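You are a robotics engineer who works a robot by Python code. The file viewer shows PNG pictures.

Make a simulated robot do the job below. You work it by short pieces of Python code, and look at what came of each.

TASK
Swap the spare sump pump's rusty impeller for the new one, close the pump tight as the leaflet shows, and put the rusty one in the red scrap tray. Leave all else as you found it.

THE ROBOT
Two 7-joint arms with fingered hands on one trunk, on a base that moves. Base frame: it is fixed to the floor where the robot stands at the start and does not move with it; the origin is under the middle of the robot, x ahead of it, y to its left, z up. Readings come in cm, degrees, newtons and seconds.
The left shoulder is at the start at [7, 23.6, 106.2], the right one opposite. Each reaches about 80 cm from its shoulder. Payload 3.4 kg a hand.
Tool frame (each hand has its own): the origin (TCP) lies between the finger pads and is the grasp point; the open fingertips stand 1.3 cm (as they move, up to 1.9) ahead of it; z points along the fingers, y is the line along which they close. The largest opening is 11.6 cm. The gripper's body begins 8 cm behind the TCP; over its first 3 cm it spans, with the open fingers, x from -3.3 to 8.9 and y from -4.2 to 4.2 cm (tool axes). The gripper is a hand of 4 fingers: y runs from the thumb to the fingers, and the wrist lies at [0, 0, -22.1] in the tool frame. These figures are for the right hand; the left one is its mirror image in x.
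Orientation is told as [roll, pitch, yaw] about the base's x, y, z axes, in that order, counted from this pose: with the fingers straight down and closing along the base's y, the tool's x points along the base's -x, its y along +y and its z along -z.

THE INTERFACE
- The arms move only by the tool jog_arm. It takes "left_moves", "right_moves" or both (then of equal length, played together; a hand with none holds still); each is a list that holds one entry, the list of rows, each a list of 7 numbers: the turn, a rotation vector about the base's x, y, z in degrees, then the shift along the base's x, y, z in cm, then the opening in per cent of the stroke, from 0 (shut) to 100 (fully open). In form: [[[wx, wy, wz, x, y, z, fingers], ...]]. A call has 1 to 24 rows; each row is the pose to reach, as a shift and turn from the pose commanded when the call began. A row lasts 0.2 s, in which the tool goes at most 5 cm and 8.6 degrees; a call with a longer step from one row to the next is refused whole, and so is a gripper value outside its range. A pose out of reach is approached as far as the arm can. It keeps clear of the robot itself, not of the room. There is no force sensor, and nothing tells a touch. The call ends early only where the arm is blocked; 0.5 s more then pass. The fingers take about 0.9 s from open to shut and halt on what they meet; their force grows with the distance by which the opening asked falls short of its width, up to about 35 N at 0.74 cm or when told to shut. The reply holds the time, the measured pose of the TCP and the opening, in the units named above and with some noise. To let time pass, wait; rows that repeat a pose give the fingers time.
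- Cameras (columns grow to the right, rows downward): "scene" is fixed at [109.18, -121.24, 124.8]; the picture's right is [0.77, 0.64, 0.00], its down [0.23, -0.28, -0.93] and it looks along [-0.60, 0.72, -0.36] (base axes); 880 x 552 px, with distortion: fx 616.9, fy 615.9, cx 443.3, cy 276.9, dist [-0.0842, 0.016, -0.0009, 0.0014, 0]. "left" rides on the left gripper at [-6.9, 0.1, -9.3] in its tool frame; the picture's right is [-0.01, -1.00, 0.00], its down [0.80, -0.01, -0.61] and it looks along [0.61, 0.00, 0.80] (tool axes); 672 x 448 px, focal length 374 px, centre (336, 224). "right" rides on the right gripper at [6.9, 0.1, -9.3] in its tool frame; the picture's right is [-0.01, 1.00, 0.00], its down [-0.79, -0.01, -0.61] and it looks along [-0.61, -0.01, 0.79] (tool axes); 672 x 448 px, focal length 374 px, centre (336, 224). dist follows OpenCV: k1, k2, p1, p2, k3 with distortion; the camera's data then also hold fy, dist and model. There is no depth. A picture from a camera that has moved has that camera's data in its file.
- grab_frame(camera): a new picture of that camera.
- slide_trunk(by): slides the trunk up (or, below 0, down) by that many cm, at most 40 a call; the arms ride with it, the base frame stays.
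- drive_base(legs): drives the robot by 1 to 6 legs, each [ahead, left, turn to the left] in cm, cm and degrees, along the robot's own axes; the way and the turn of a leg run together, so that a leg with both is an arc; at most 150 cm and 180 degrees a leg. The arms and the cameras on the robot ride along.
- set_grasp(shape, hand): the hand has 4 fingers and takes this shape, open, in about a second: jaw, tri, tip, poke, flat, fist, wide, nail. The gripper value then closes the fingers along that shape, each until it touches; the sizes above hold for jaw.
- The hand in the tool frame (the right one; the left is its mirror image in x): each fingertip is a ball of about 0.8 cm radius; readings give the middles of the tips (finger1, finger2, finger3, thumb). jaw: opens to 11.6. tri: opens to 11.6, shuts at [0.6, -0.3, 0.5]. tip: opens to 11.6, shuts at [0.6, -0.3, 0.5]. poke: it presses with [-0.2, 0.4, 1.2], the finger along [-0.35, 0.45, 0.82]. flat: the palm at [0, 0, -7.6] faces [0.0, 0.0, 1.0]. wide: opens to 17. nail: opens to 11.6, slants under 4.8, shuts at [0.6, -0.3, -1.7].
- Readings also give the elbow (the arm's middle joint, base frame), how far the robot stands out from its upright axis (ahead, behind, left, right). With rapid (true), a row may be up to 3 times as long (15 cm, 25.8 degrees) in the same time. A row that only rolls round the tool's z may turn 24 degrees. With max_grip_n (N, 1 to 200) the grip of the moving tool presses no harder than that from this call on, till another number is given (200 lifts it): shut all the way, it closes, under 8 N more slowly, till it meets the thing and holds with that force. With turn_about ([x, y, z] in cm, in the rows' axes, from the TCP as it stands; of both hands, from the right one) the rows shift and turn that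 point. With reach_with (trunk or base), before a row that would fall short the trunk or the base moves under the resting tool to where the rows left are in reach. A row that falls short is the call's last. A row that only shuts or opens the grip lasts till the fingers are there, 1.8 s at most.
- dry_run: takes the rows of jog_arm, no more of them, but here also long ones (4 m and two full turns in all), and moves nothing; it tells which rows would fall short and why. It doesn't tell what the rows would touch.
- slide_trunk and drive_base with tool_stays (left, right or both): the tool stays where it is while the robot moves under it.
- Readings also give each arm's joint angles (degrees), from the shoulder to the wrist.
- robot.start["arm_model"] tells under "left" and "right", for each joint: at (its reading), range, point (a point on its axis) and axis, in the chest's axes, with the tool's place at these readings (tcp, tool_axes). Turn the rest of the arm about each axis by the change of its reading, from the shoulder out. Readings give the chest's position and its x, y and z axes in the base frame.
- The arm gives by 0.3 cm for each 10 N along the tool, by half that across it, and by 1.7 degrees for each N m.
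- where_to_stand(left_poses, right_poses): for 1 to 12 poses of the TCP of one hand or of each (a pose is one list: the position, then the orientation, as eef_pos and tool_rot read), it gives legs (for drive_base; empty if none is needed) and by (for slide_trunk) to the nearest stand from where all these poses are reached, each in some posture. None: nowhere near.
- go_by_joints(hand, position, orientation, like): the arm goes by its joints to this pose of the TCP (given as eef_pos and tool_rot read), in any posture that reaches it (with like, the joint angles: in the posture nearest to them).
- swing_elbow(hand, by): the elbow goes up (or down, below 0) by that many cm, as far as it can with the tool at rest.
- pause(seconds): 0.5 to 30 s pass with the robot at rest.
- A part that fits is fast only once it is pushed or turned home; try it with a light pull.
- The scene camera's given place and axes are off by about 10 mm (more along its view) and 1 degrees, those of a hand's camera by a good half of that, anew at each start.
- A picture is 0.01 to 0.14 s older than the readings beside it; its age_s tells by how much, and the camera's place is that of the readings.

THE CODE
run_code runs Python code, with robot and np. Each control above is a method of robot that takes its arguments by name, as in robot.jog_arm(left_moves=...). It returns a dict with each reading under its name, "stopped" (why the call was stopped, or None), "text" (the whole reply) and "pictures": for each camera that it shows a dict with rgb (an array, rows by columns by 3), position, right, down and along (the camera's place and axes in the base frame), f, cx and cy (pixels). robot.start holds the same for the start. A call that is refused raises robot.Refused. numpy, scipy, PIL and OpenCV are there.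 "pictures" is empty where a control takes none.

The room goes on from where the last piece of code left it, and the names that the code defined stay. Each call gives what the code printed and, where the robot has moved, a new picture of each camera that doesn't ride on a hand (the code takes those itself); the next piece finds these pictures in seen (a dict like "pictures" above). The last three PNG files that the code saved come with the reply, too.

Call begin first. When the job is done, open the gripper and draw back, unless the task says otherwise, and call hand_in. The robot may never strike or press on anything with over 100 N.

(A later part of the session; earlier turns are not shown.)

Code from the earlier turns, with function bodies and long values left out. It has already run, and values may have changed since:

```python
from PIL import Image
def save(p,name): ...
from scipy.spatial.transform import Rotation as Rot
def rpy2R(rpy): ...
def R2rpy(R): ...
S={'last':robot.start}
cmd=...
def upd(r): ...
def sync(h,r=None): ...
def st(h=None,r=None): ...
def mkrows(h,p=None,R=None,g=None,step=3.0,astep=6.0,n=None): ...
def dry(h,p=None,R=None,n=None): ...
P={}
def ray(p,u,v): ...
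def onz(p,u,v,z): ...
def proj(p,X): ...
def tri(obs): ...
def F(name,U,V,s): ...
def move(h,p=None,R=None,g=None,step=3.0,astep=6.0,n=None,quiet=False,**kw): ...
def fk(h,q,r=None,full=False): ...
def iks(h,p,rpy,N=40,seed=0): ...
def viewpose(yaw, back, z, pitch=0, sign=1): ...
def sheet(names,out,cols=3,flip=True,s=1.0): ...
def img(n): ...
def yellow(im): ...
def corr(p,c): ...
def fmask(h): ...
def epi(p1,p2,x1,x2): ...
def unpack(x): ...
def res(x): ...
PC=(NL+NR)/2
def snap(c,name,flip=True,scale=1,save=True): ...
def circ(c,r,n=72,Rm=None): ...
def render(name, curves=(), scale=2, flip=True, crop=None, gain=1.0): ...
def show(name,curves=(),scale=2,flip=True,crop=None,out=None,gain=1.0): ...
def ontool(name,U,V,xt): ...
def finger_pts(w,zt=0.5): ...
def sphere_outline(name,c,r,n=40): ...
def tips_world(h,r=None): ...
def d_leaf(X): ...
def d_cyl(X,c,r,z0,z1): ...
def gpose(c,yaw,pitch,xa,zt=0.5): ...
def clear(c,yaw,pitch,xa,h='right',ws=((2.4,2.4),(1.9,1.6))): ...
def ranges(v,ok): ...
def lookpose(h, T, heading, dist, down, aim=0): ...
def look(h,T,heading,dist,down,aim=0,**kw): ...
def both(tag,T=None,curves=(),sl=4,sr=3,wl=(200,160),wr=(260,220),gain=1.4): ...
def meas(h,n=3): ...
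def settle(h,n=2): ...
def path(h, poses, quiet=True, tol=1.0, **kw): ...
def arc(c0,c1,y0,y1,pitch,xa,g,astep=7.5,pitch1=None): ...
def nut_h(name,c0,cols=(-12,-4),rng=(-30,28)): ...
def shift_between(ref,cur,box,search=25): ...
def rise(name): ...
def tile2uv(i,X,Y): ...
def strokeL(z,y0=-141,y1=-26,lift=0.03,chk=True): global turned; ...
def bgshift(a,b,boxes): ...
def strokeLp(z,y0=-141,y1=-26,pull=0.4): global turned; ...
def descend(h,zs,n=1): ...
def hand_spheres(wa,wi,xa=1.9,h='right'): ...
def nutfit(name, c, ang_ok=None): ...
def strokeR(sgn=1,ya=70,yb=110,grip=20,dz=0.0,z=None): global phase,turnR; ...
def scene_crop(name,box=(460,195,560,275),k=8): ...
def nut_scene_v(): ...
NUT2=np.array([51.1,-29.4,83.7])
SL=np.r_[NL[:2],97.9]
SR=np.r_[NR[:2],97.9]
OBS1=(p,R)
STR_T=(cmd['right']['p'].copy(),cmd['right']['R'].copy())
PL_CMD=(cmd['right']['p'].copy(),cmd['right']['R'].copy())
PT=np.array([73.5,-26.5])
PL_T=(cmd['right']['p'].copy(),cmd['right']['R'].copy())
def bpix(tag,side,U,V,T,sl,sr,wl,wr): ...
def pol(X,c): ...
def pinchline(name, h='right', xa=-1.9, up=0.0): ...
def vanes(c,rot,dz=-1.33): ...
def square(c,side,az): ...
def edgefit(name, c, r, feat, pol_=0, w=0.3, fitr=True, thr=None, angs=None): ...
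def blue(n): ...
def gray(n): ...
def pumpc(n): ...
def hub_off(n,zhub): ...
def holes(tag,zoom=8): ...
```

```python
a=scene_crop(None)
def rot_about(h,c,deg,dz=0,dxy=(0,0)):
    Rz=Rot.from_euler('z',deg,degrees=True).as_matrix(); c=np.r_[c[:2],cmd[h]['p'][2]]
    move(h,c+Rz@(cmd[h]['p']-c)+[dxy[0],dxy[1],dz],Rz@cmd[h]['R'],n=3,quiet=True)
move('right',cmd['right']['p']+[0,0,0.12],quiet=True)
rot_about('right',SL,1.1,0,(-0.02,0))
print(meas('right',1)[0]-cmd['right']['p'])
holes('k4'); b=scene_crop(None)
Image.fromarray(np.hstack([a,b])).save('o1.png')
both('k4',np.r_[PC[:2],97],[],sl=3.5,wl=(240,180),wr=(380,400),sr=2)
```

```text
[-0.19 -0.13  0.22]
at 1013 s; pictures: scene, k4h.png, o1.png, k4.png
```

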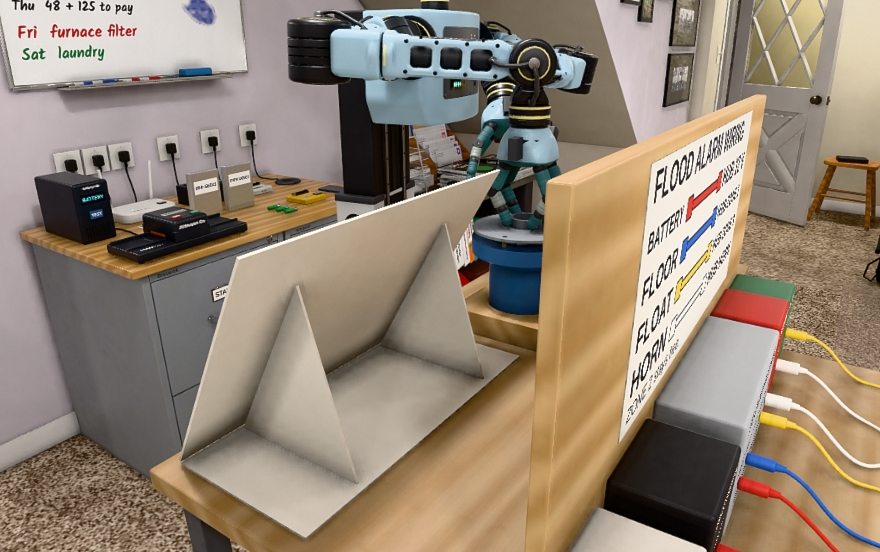

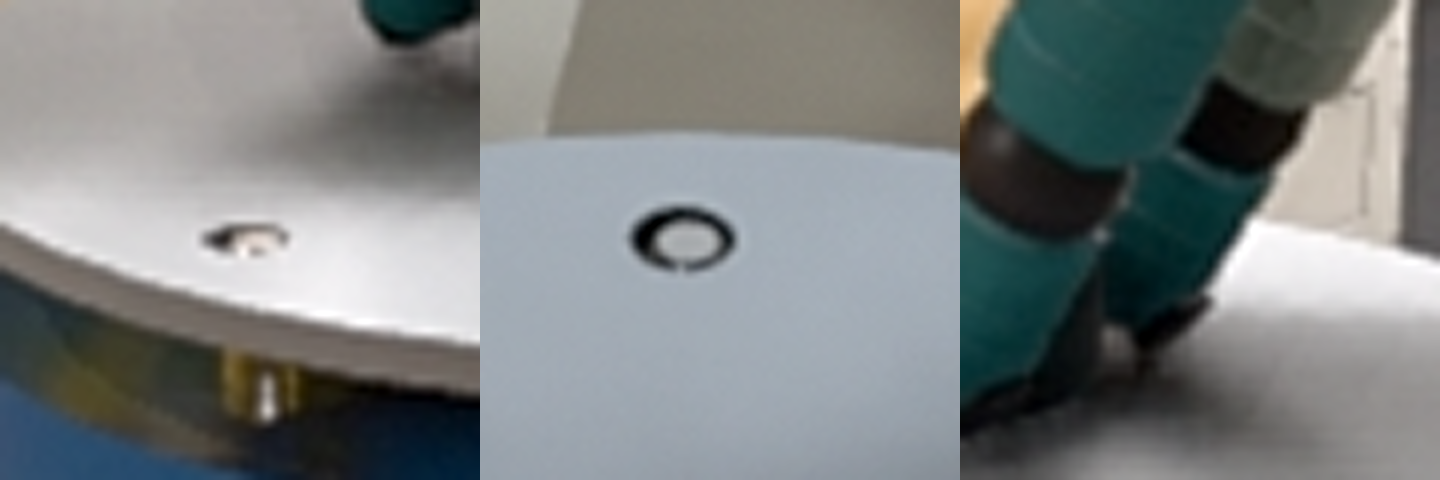

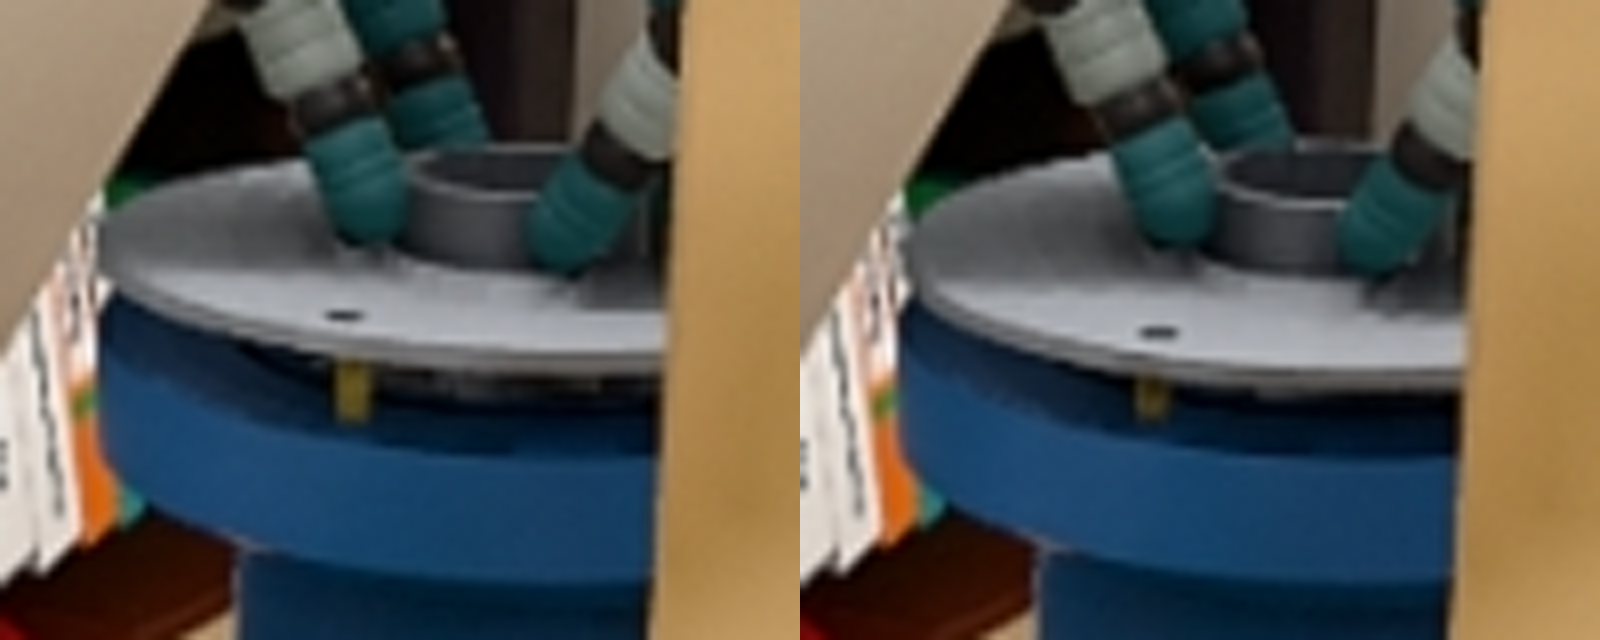

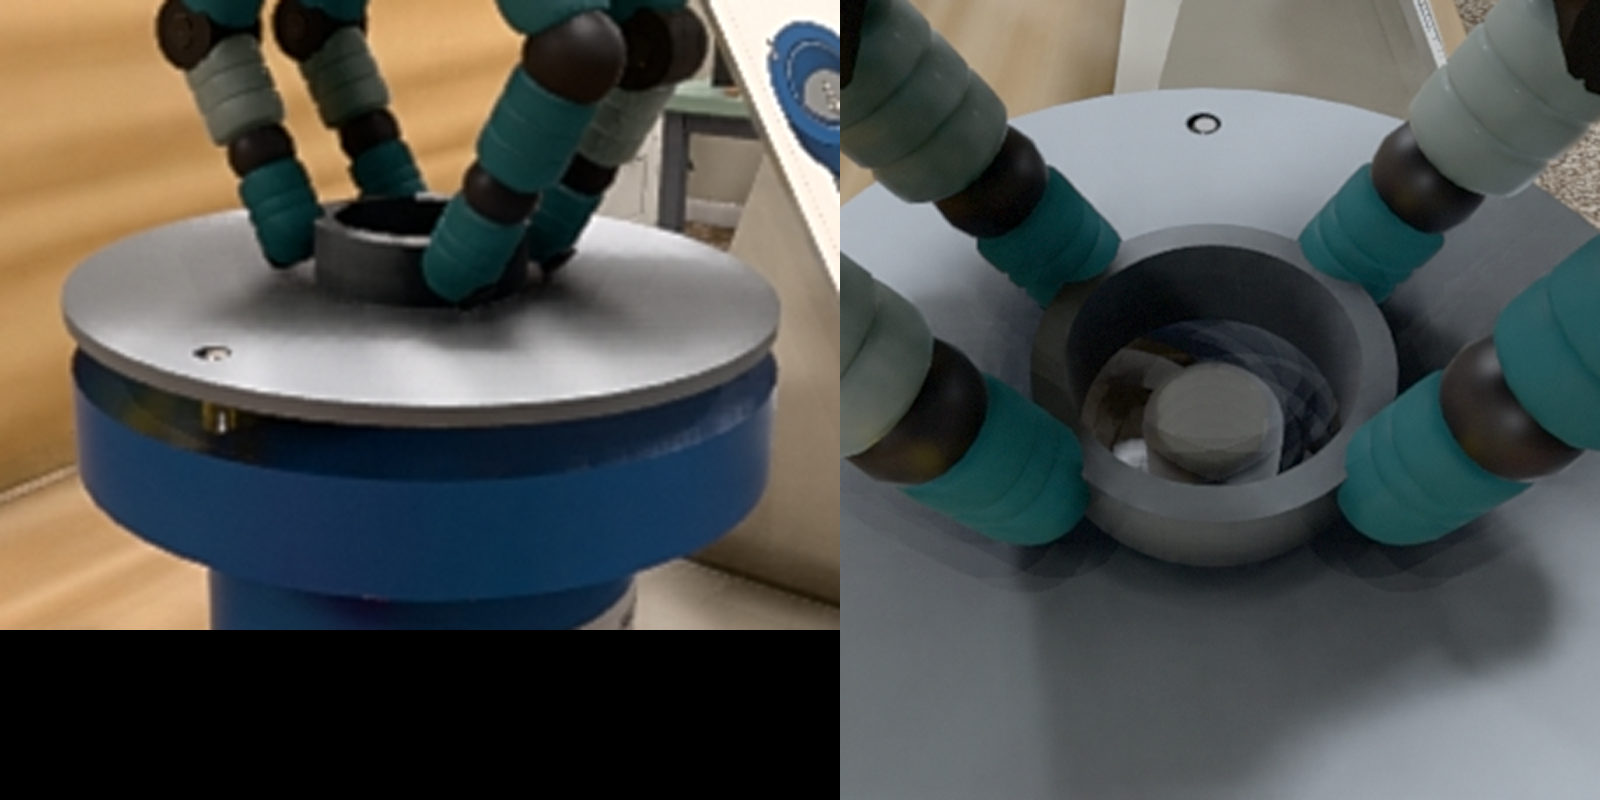

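```python
move('right',cmd['right']['p']+[-0.04,0,0],quiet=True)
descend('right',[99.0,98.7,98.4,98.2,98.05],1)
holes('k5')
move('right',g=45,quiet=True)
move('right',cmd['right']['p']+[0,0,7],step=1.0,quiet=True); upd(robot.pause(seconds=0.5))
both('k6',np.r_[PC[:2],97],[],sl=3.5,wl=(240,180),wr=(380,400),sr=2)
```

```text
cmd z 99.00 err [-0.17 -0.04  0.15] rot [ 0.23 -0.27 -0.2 ]
cmd z 98.70 err [-0.11  0.01 -0.01] rot [ 0.23 -0.27 -0.2 ]
cmd z 98.40 err [-0.11  0.11  0.03] rot [ 0.23 -0.27 -0.3 ]
cmd z 98.20 err [0.03 0.   0.08] rot [ 0.09  0.11 -0.4 ]
cmd z 98.05 err [0.03 0.   0.22] rot [ 0.09  0.11 -0.4 ]
at 1026 s; pictures: scene, k5h.png, k6.png
```

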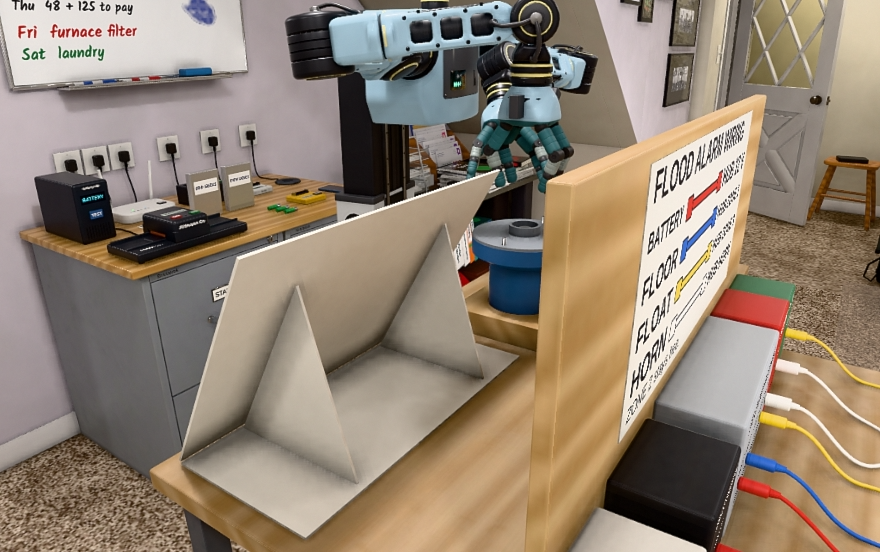

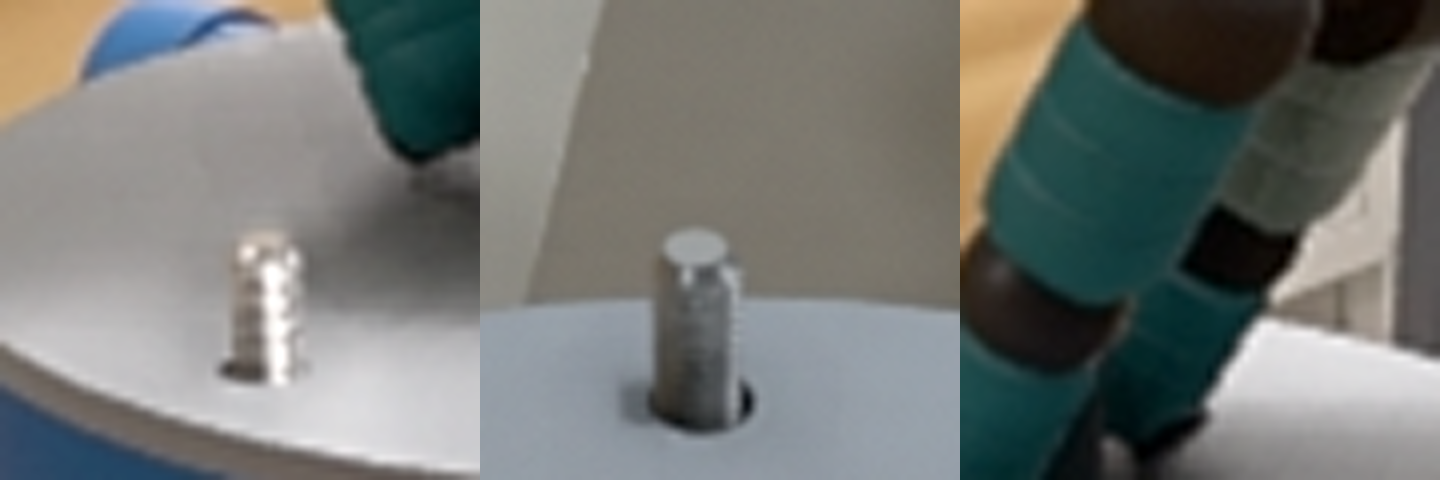

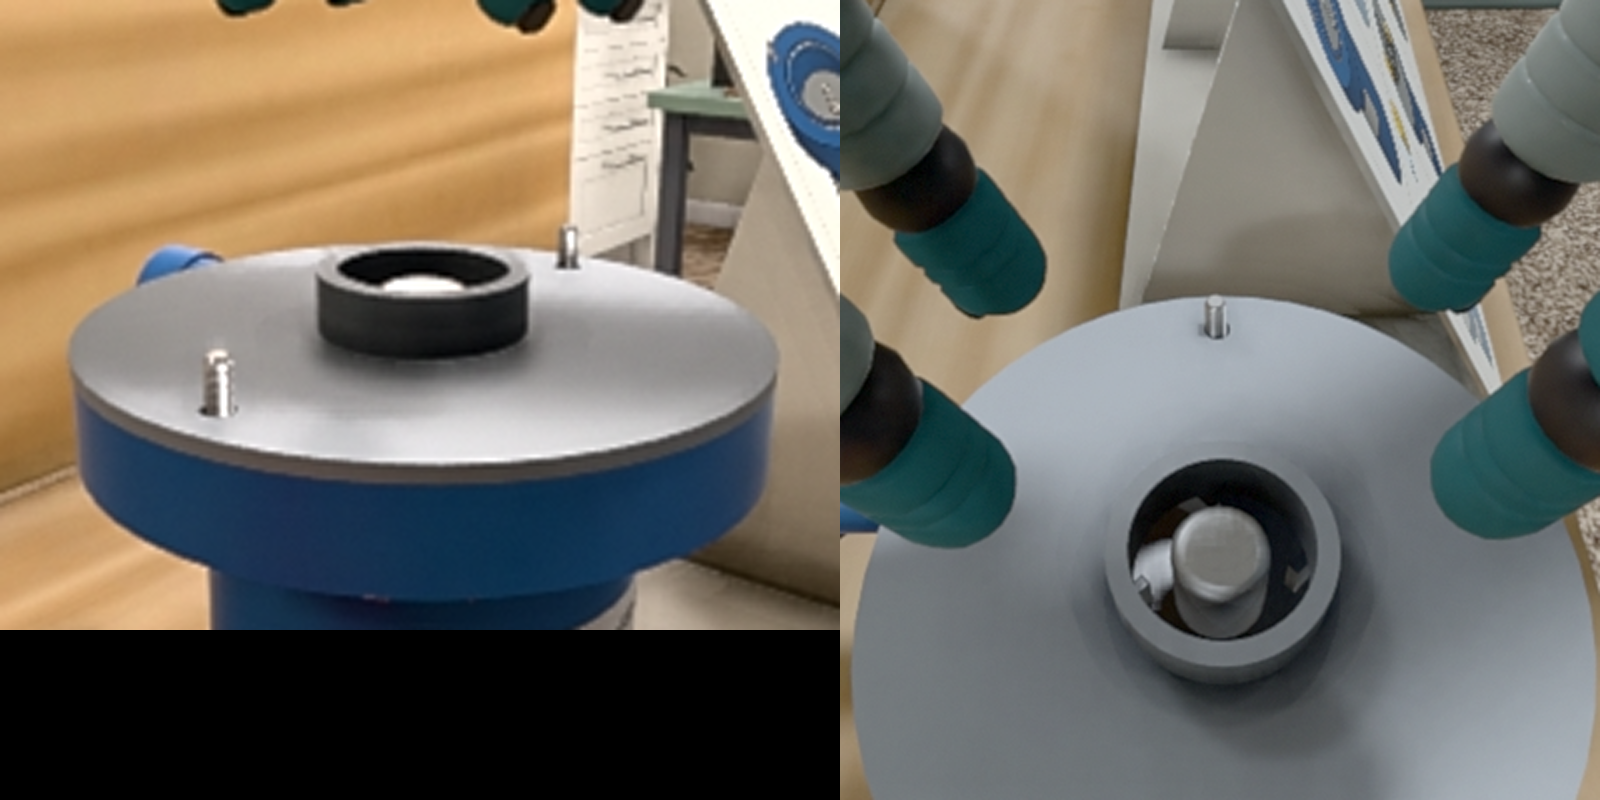

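```python
move('left',[46,-8,108],[0,30,120],quiet=True)
move('left',[50,22,104],[0,25,100],quiet=True)
move('right',[60,-25,106],[0,0,-40],g=54,quiet=True)
move('right',[58,-1.5,100],STR_T[1],quiet=True)
move('right',[58,-1.5,88],step=2); settle('right')
move('right',[58,-1.45,84.8],step=0.8); upd(robot.pause(seconds=0.5))
snap('right','l1R',save=False)
Image.fromarray(np.hstack([render(n,[],2.2,True,(150,60,530,400),g_) for n,g_ in [('l1R',1.4),('g1R',1.4)]])).save('o1.png')
```

```text
right pos [57.77, -1.39, 88.02] rot [0.1, 0.2, 5.6] gap 6.15 q [90.5, 8.3, -114.4, 80.1, 95.1, -65.9, -9.9] elb [52.38, -29.27, 122.36]
 t 1038.5 stopped None
settle err [-0.22  0.12  0.03] [ 0.08  0.21 -0.1 ]
right pos [57.99, -1.5, 84.89] rot [0.1, 0.2, 5.6] gap 6.15 q [86.5, 7.2, -115.6, 76.7, 92.8, -63.6, -10.9] elb [52.68, -28.7, 120.29]
 t 1042.1 stopped None
at 1043 s; pictures: scene, o1.png
```

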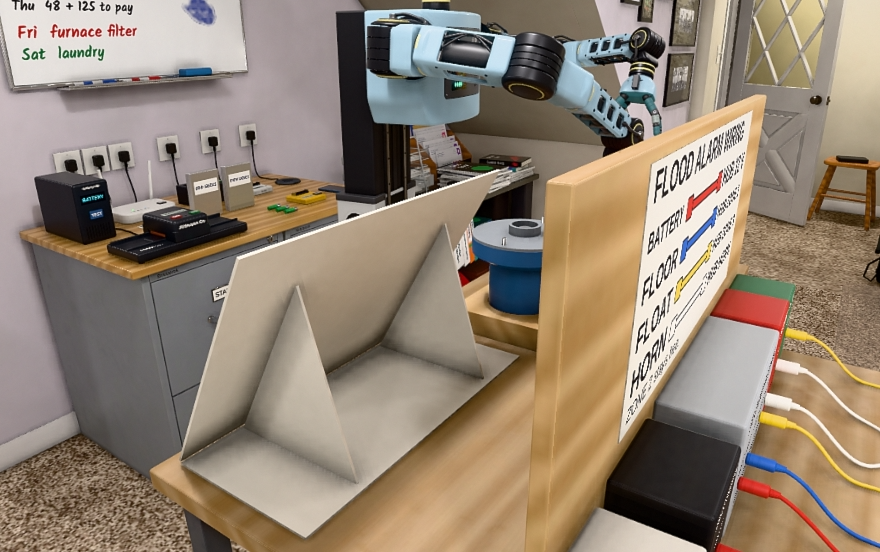

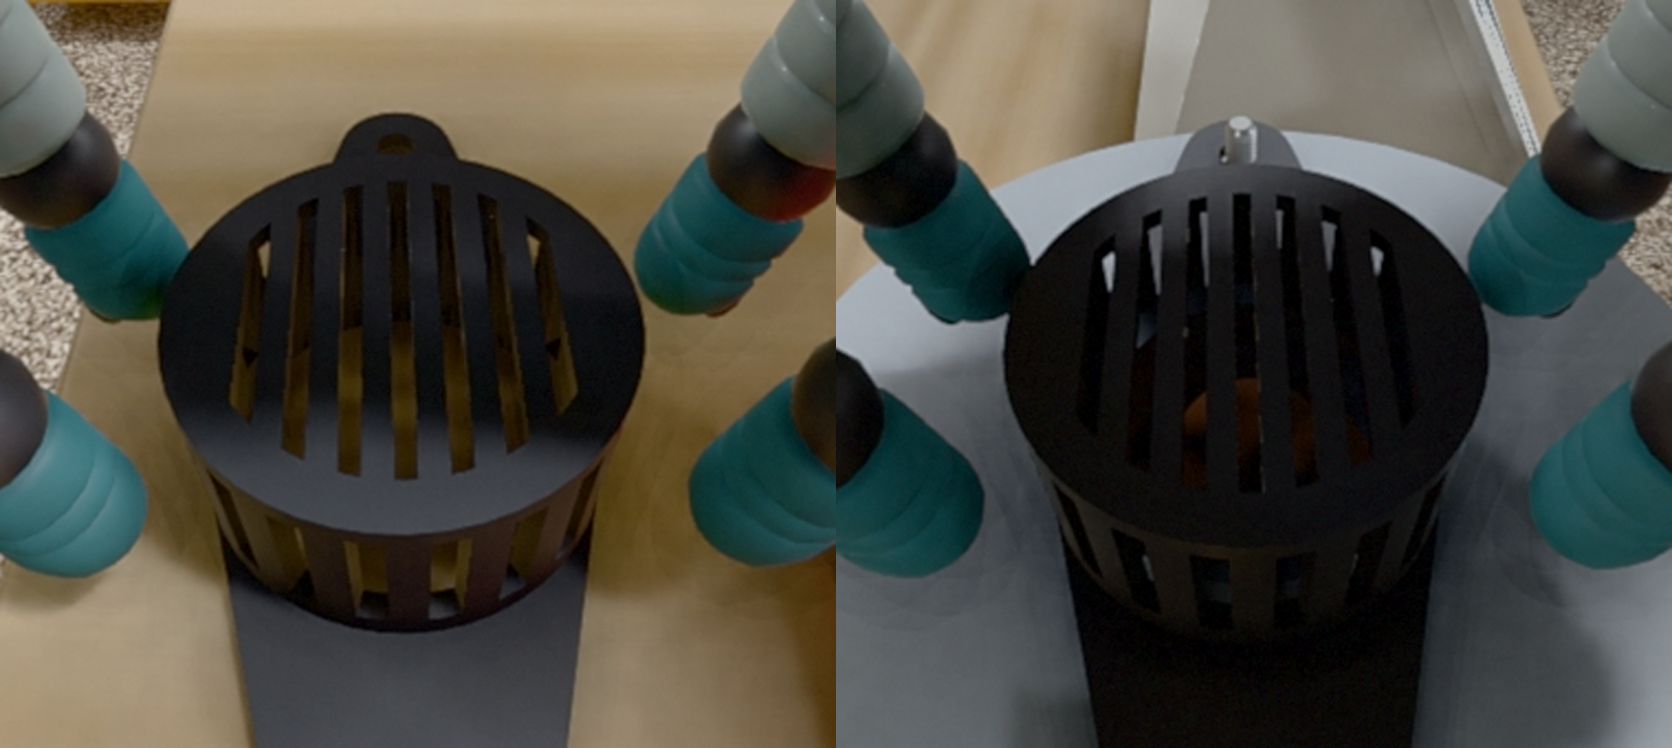

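```python
move('right',cmd['right']['p']+[0.12,0.18,0],n=2,quiet=True)
move('right',g=0,max_grip_n=12,quiet=True); print(S['last']['right_fingertips'])
move('right',cmd['right']['p']+[0,0,1.5],step=0.4,quiet=True)
move('right',[58,-1.5,102],step=2,quiet=True)
move('right',[60,-25,106],[0,0,-40],step=2,quiet=True)
move('right',[62.5,-44.6,105],[0,0,-84.1],step=2,quiet=True)
move('left',[46,-8,108],[0,30,120],quiet=True); move('left',*OBS1,quiet=True)
move('right',[62.5,-44.8,101.6],step=0.8); settle('right')
both('l2',np.r_[PC[:2],98.5],[],sl=3.5,wl=(240,180),wr=(380,400),sr=2)
Image.fromarray(np.hstack([render(n,[],2.2,True,(150,60,530,448),g_) for n,g_ in [('l2R',1.5),('g3R',1.5)]])).save('o1.png')
```

```text
[[1.89, 2.83, 0.44], [-1.83, 2.82, 0.39], [-1.88, -2.99, 0.42], [1.88, -2.73, 0.44]]
right pos [62.69, -44.92, 101.48] rot [0.1, -0.1, -84.0] gap 4.08 q [117.7, 88.9, -116.8, 110.7, 90.4, -90.5, 30.7] elb [36.31, -60.46, 123.25]
 t 1062.9 stopped None
settle err [ 0.2  -0.12 -0.11] [-0.09 -0.11  0.1 ]
at 1065 s; pictures: scene, l2.png, o1.png
```

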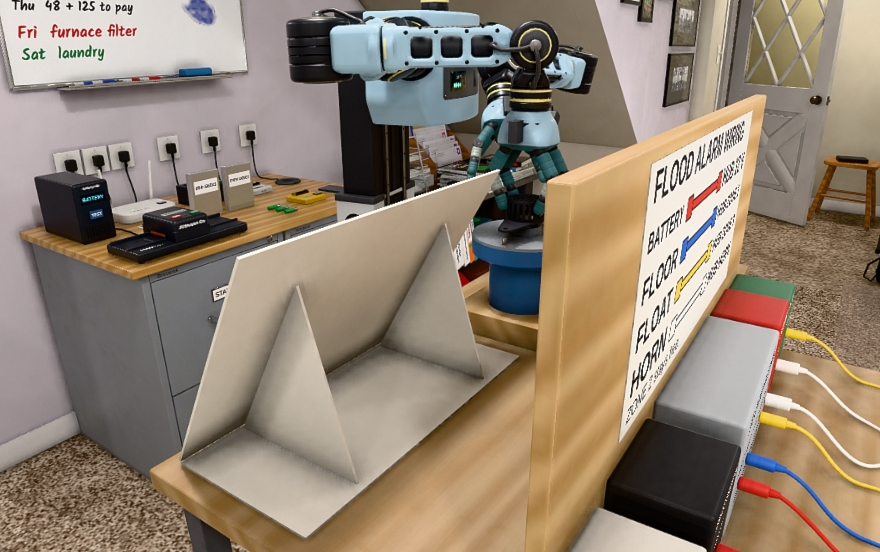

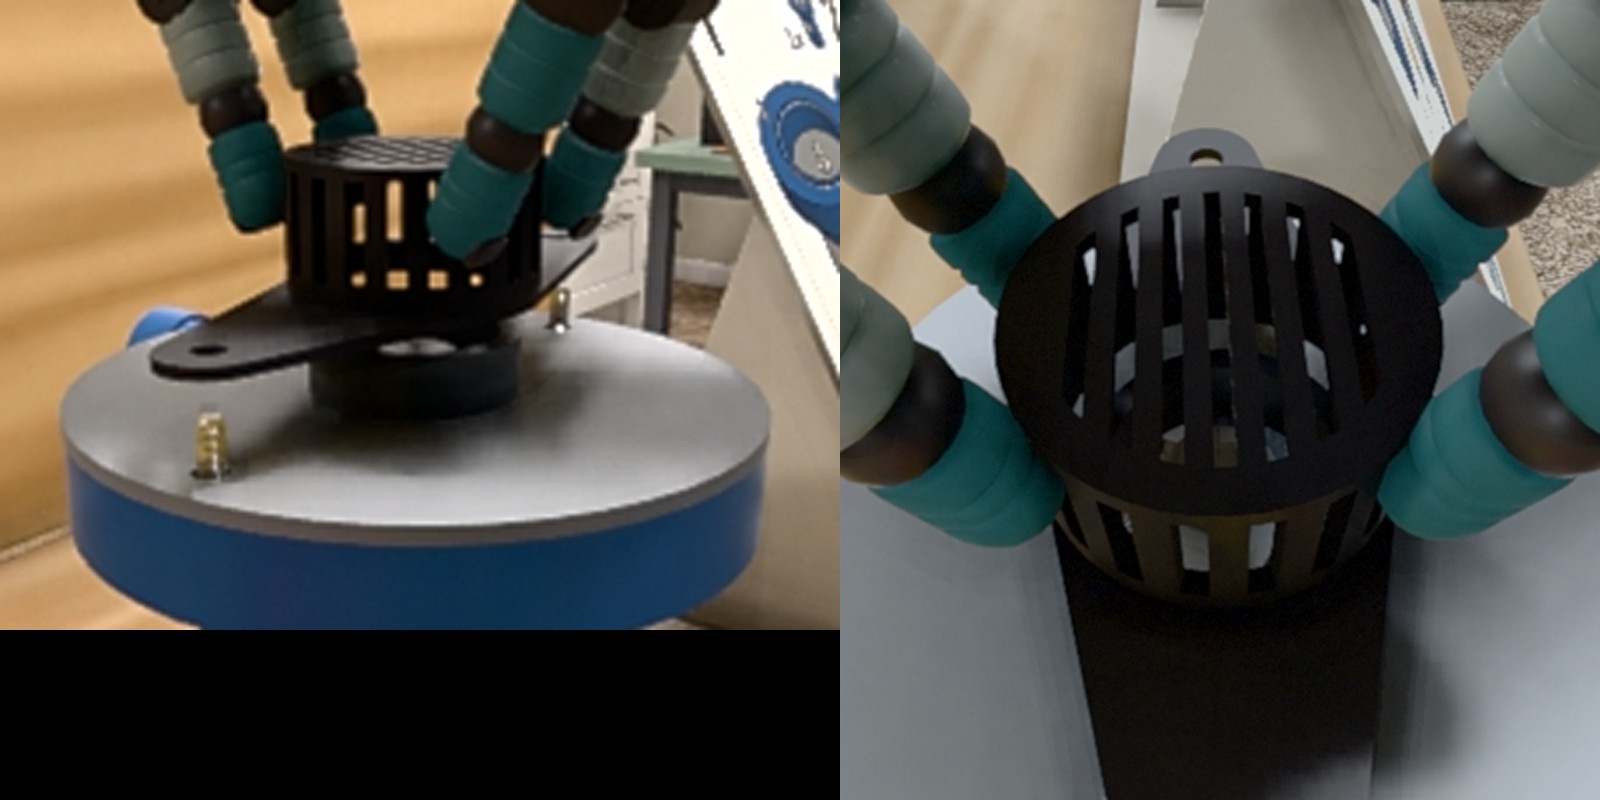

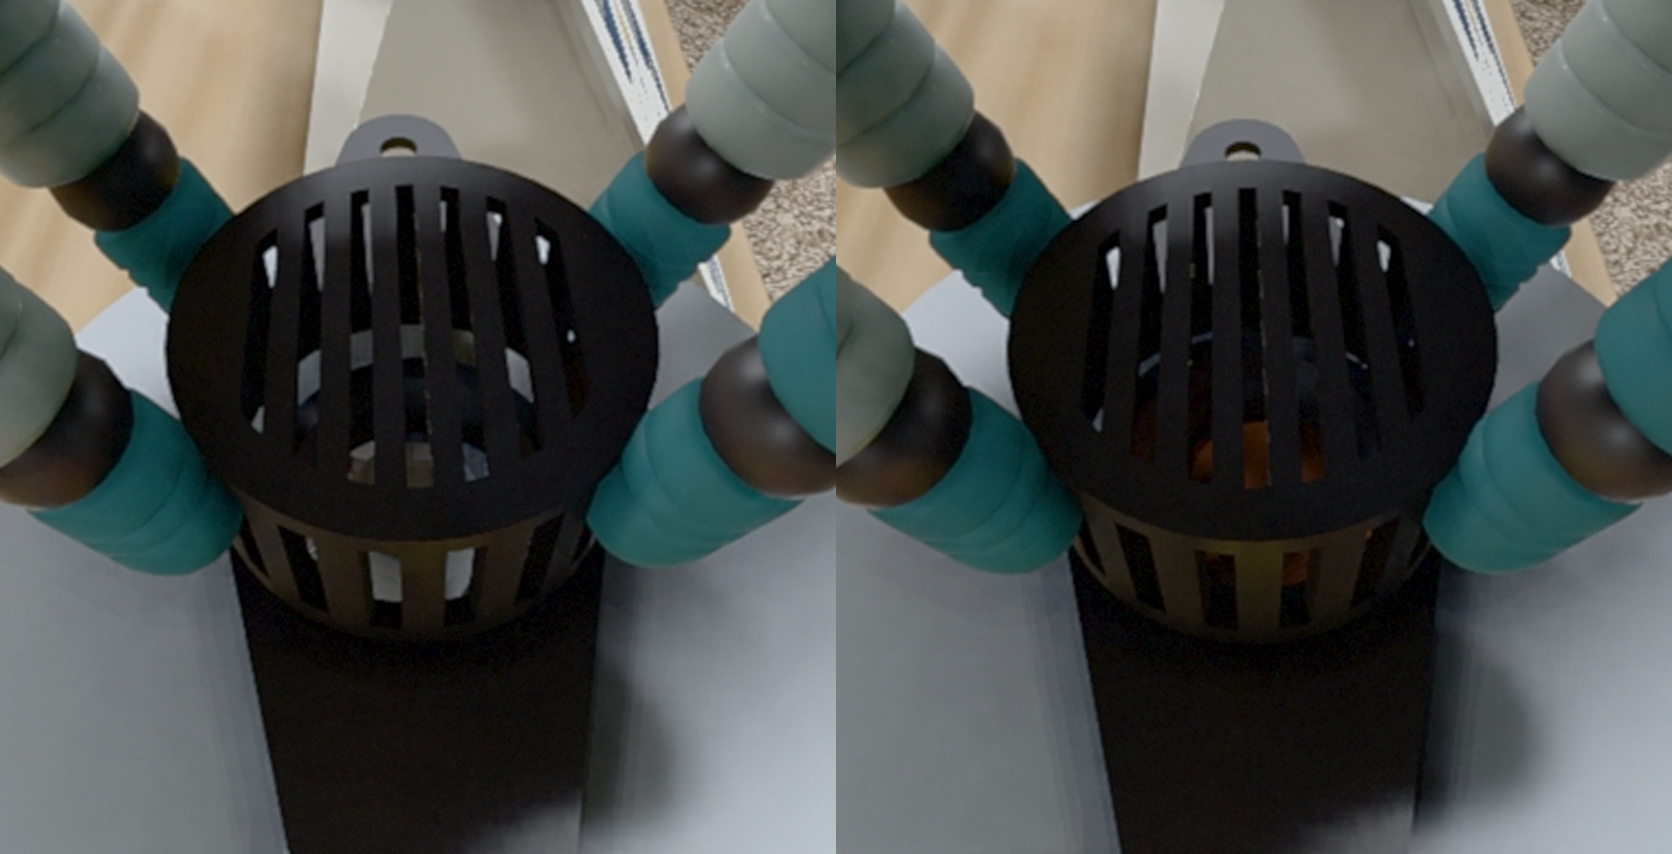

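```python
move('right',np.r_[cmd['right']['p'][:2],100.85],step=0.3,quiet=True); print(meas('right',1)[0]-cmd['right']['p'])
holes('l3'); _=scene_crop('o1',(485,215,535,255),16)
both('l3',np.r_[PC[:2],98.5],[],sl=3.5,wl=(240,180),wr=(380,400),sr=2)
```

```text
[-0.11  0.19  0.16]
at 1066 s; pictures: scene, l3h.png, o1.png, l3.png
```

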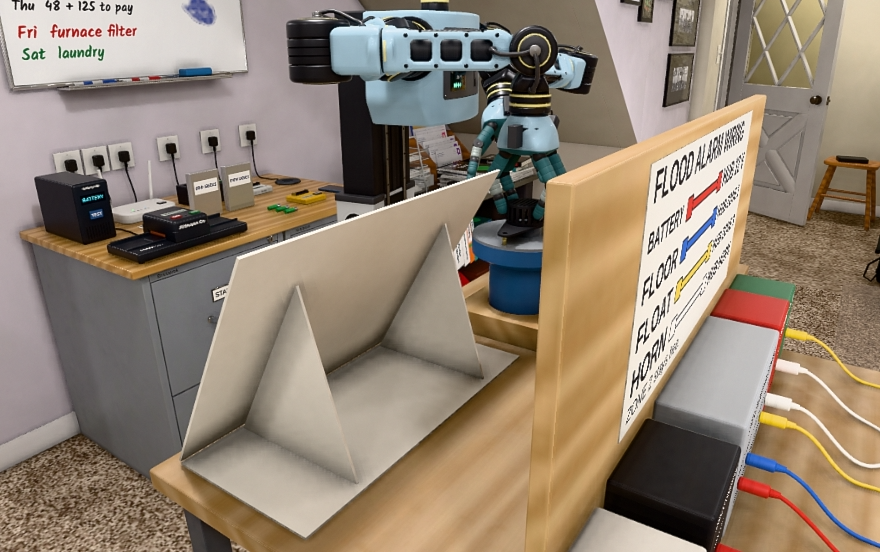

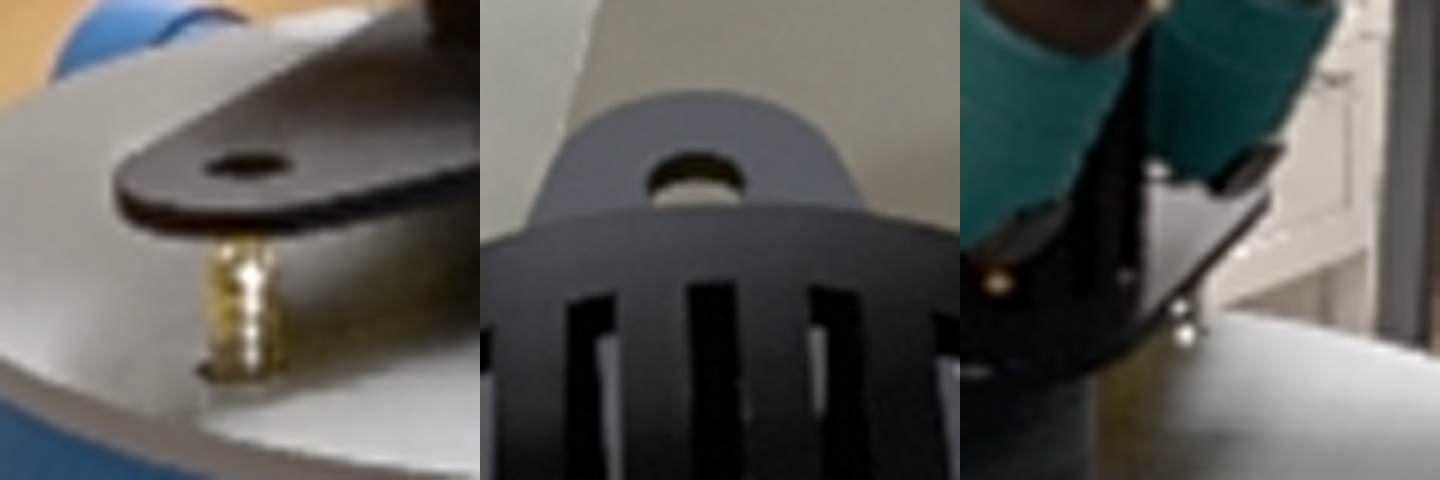

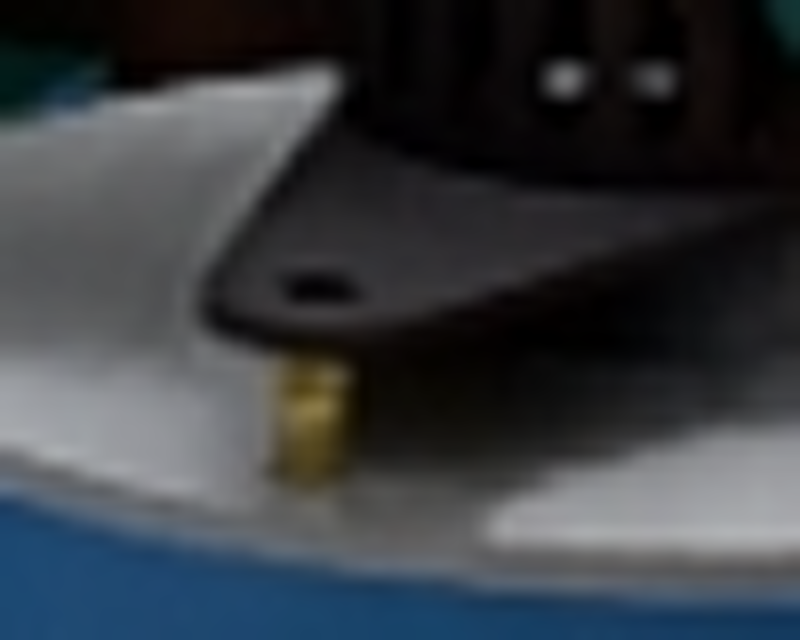

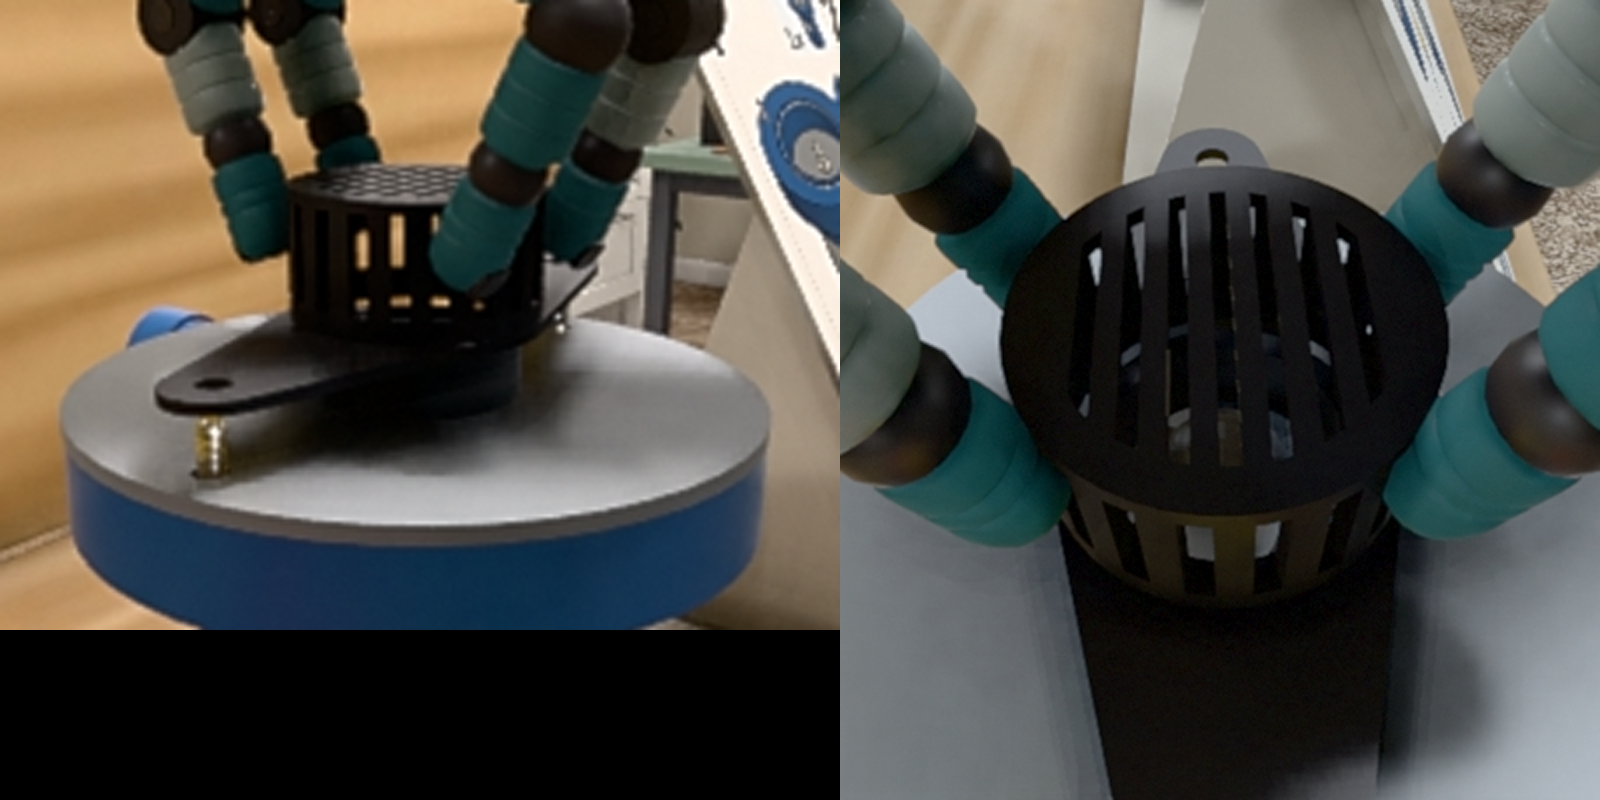

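```python
rot_about('right',PC,-0.35)
descend('right',[100.55,100.3,100.1],1)
holes('l4'); _=scene_crop('o1',(485,215,535,255),16)
```

```text
cmd z 100.55 err [-0.06  0.14  0.16] rot [ 0.01 -0.1  -0.15]
cmd z 100.30 err [-0.12  0.    0.18] rot [ 0.11 -0.09 -0.15]
cmd z 100.10 err [-0.15  0.03  0.14] rot [ 0.01 -0.1  -0.15]
at 1072 s; pictures: scene, l4h.png, o1.png
```

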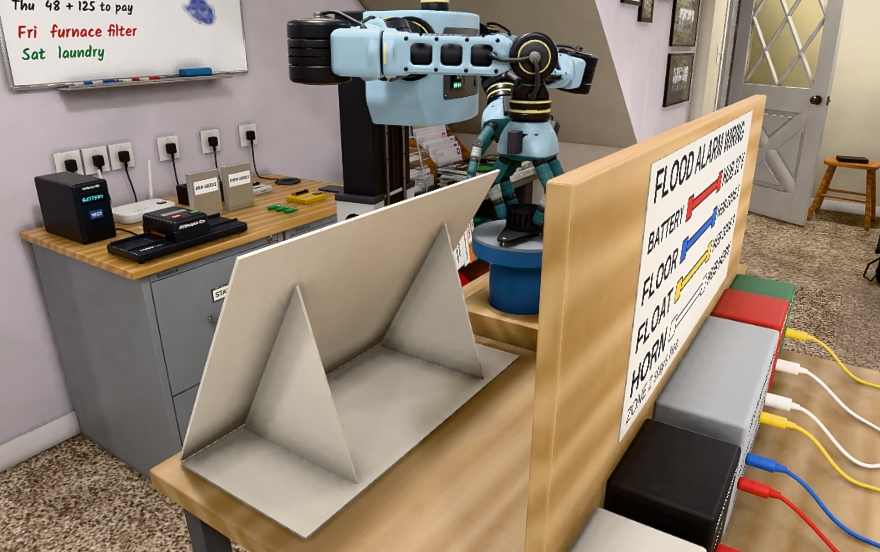

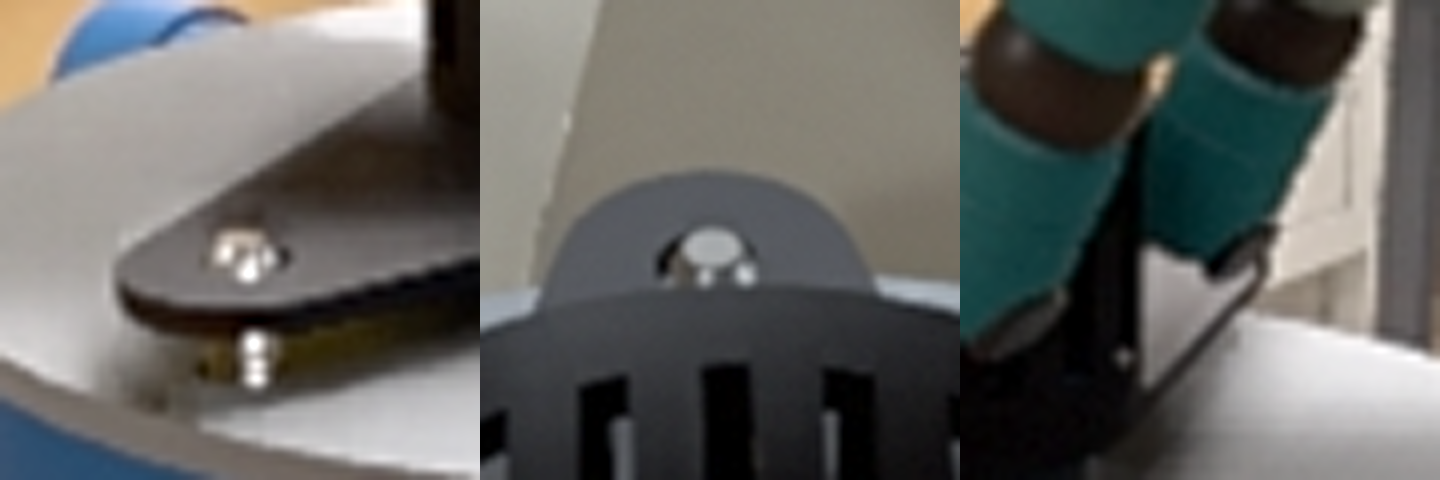

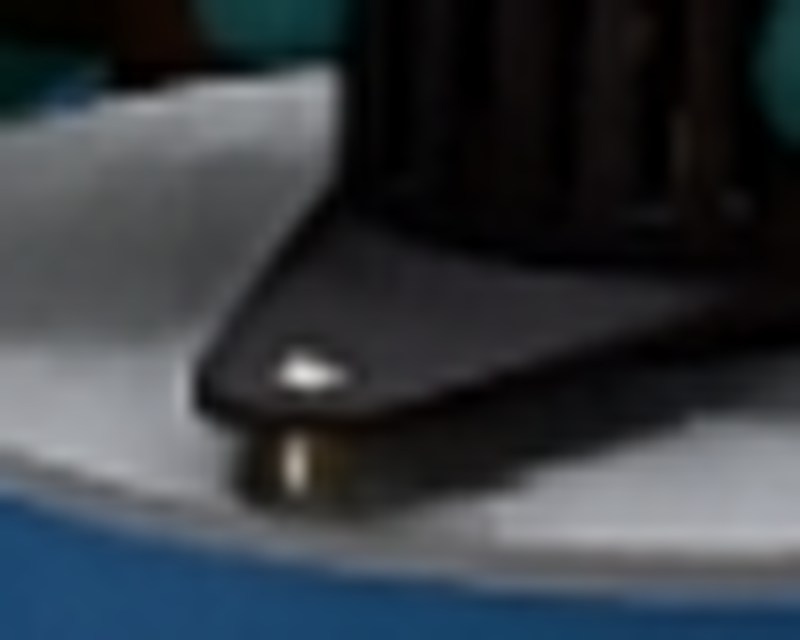

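```python
descend('right',[99.8,99.55,99.4],1)
move('right',g=54,quiet=True)
move('right',cmd['right']['p']+[0,0,7],step=1.0,quiet=True); upd(robot.pause(seconds=0.5))
both('l5',np.r_[PC[:2],98.5],[],sl=3.5,wl=(240,180),wr=(380,400),sr=2)
move('left',[46,-8,108],[0,30,120],quiet=True)
move('left',[48,18,108],[0,20,100],quiet=True)
move('right',[58,-36,110],[0,10,0],g=30,quiet=True)
c2=np.r_[NUT2[:2],83.05]
p,R=gpose(c2+[0,0,22],75,40,-1.9); move('right',p,R)
if S['ok']:
    p,R=gpose(c2+[0,0,2.5],75,40,-1.9); move('right',p,R,step=2); settle('right')
    snap('right','m2R',save=False); f=nutfit('m2R',NUT2); print(f)
    show('m2R',[circ(f[0],1.22,36)],3,crop=(190,50,490,350),out='o1',gain=1.3)
```

```text
cmd z 99.80 err [-0.   -0.03  0.11] rot [ 0.11 -0.09 -0.15]
cmd z 99.55 err [-0.15  0.13  0.14] rot [ 0.11 -0.09 -0.15]
cmd z 99.40 err [-0.17  0.13  0.18] rot [ 0.11 -0.09 -0.25]
right pos [50.63, -30.25, 106.87] rot [-0.4, 40.1, 75.0] gap 3.47 q [121.7, 40.4, -122.4, 121.0, 112.9, -108.8, -79.1] elb [49.26, -45.1, 133.59]
 t 1093.1 stopped None
right pos [50.56, -30.48, 87.29] rot [-0.4, 39.9, 74.8] gap 3.47 q [94.5, 32.4, -129.8, 109.2, 91.8, -92.0, -74.8] elb [52.64, -40.83, 122.72]
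 t 1095.7 stopped None
settle err [-0.24  0.03  0.14] [ 0.02 -0.32  0.06]
(array([ 50.98, -29.3 ,  83.7 ]), np.float64(1.1962560788303798), np.float64(29.692501267751453), np.float64(0.035780376562443435))
at 1097 s; pictures: scene, l5.png, o1.png
```

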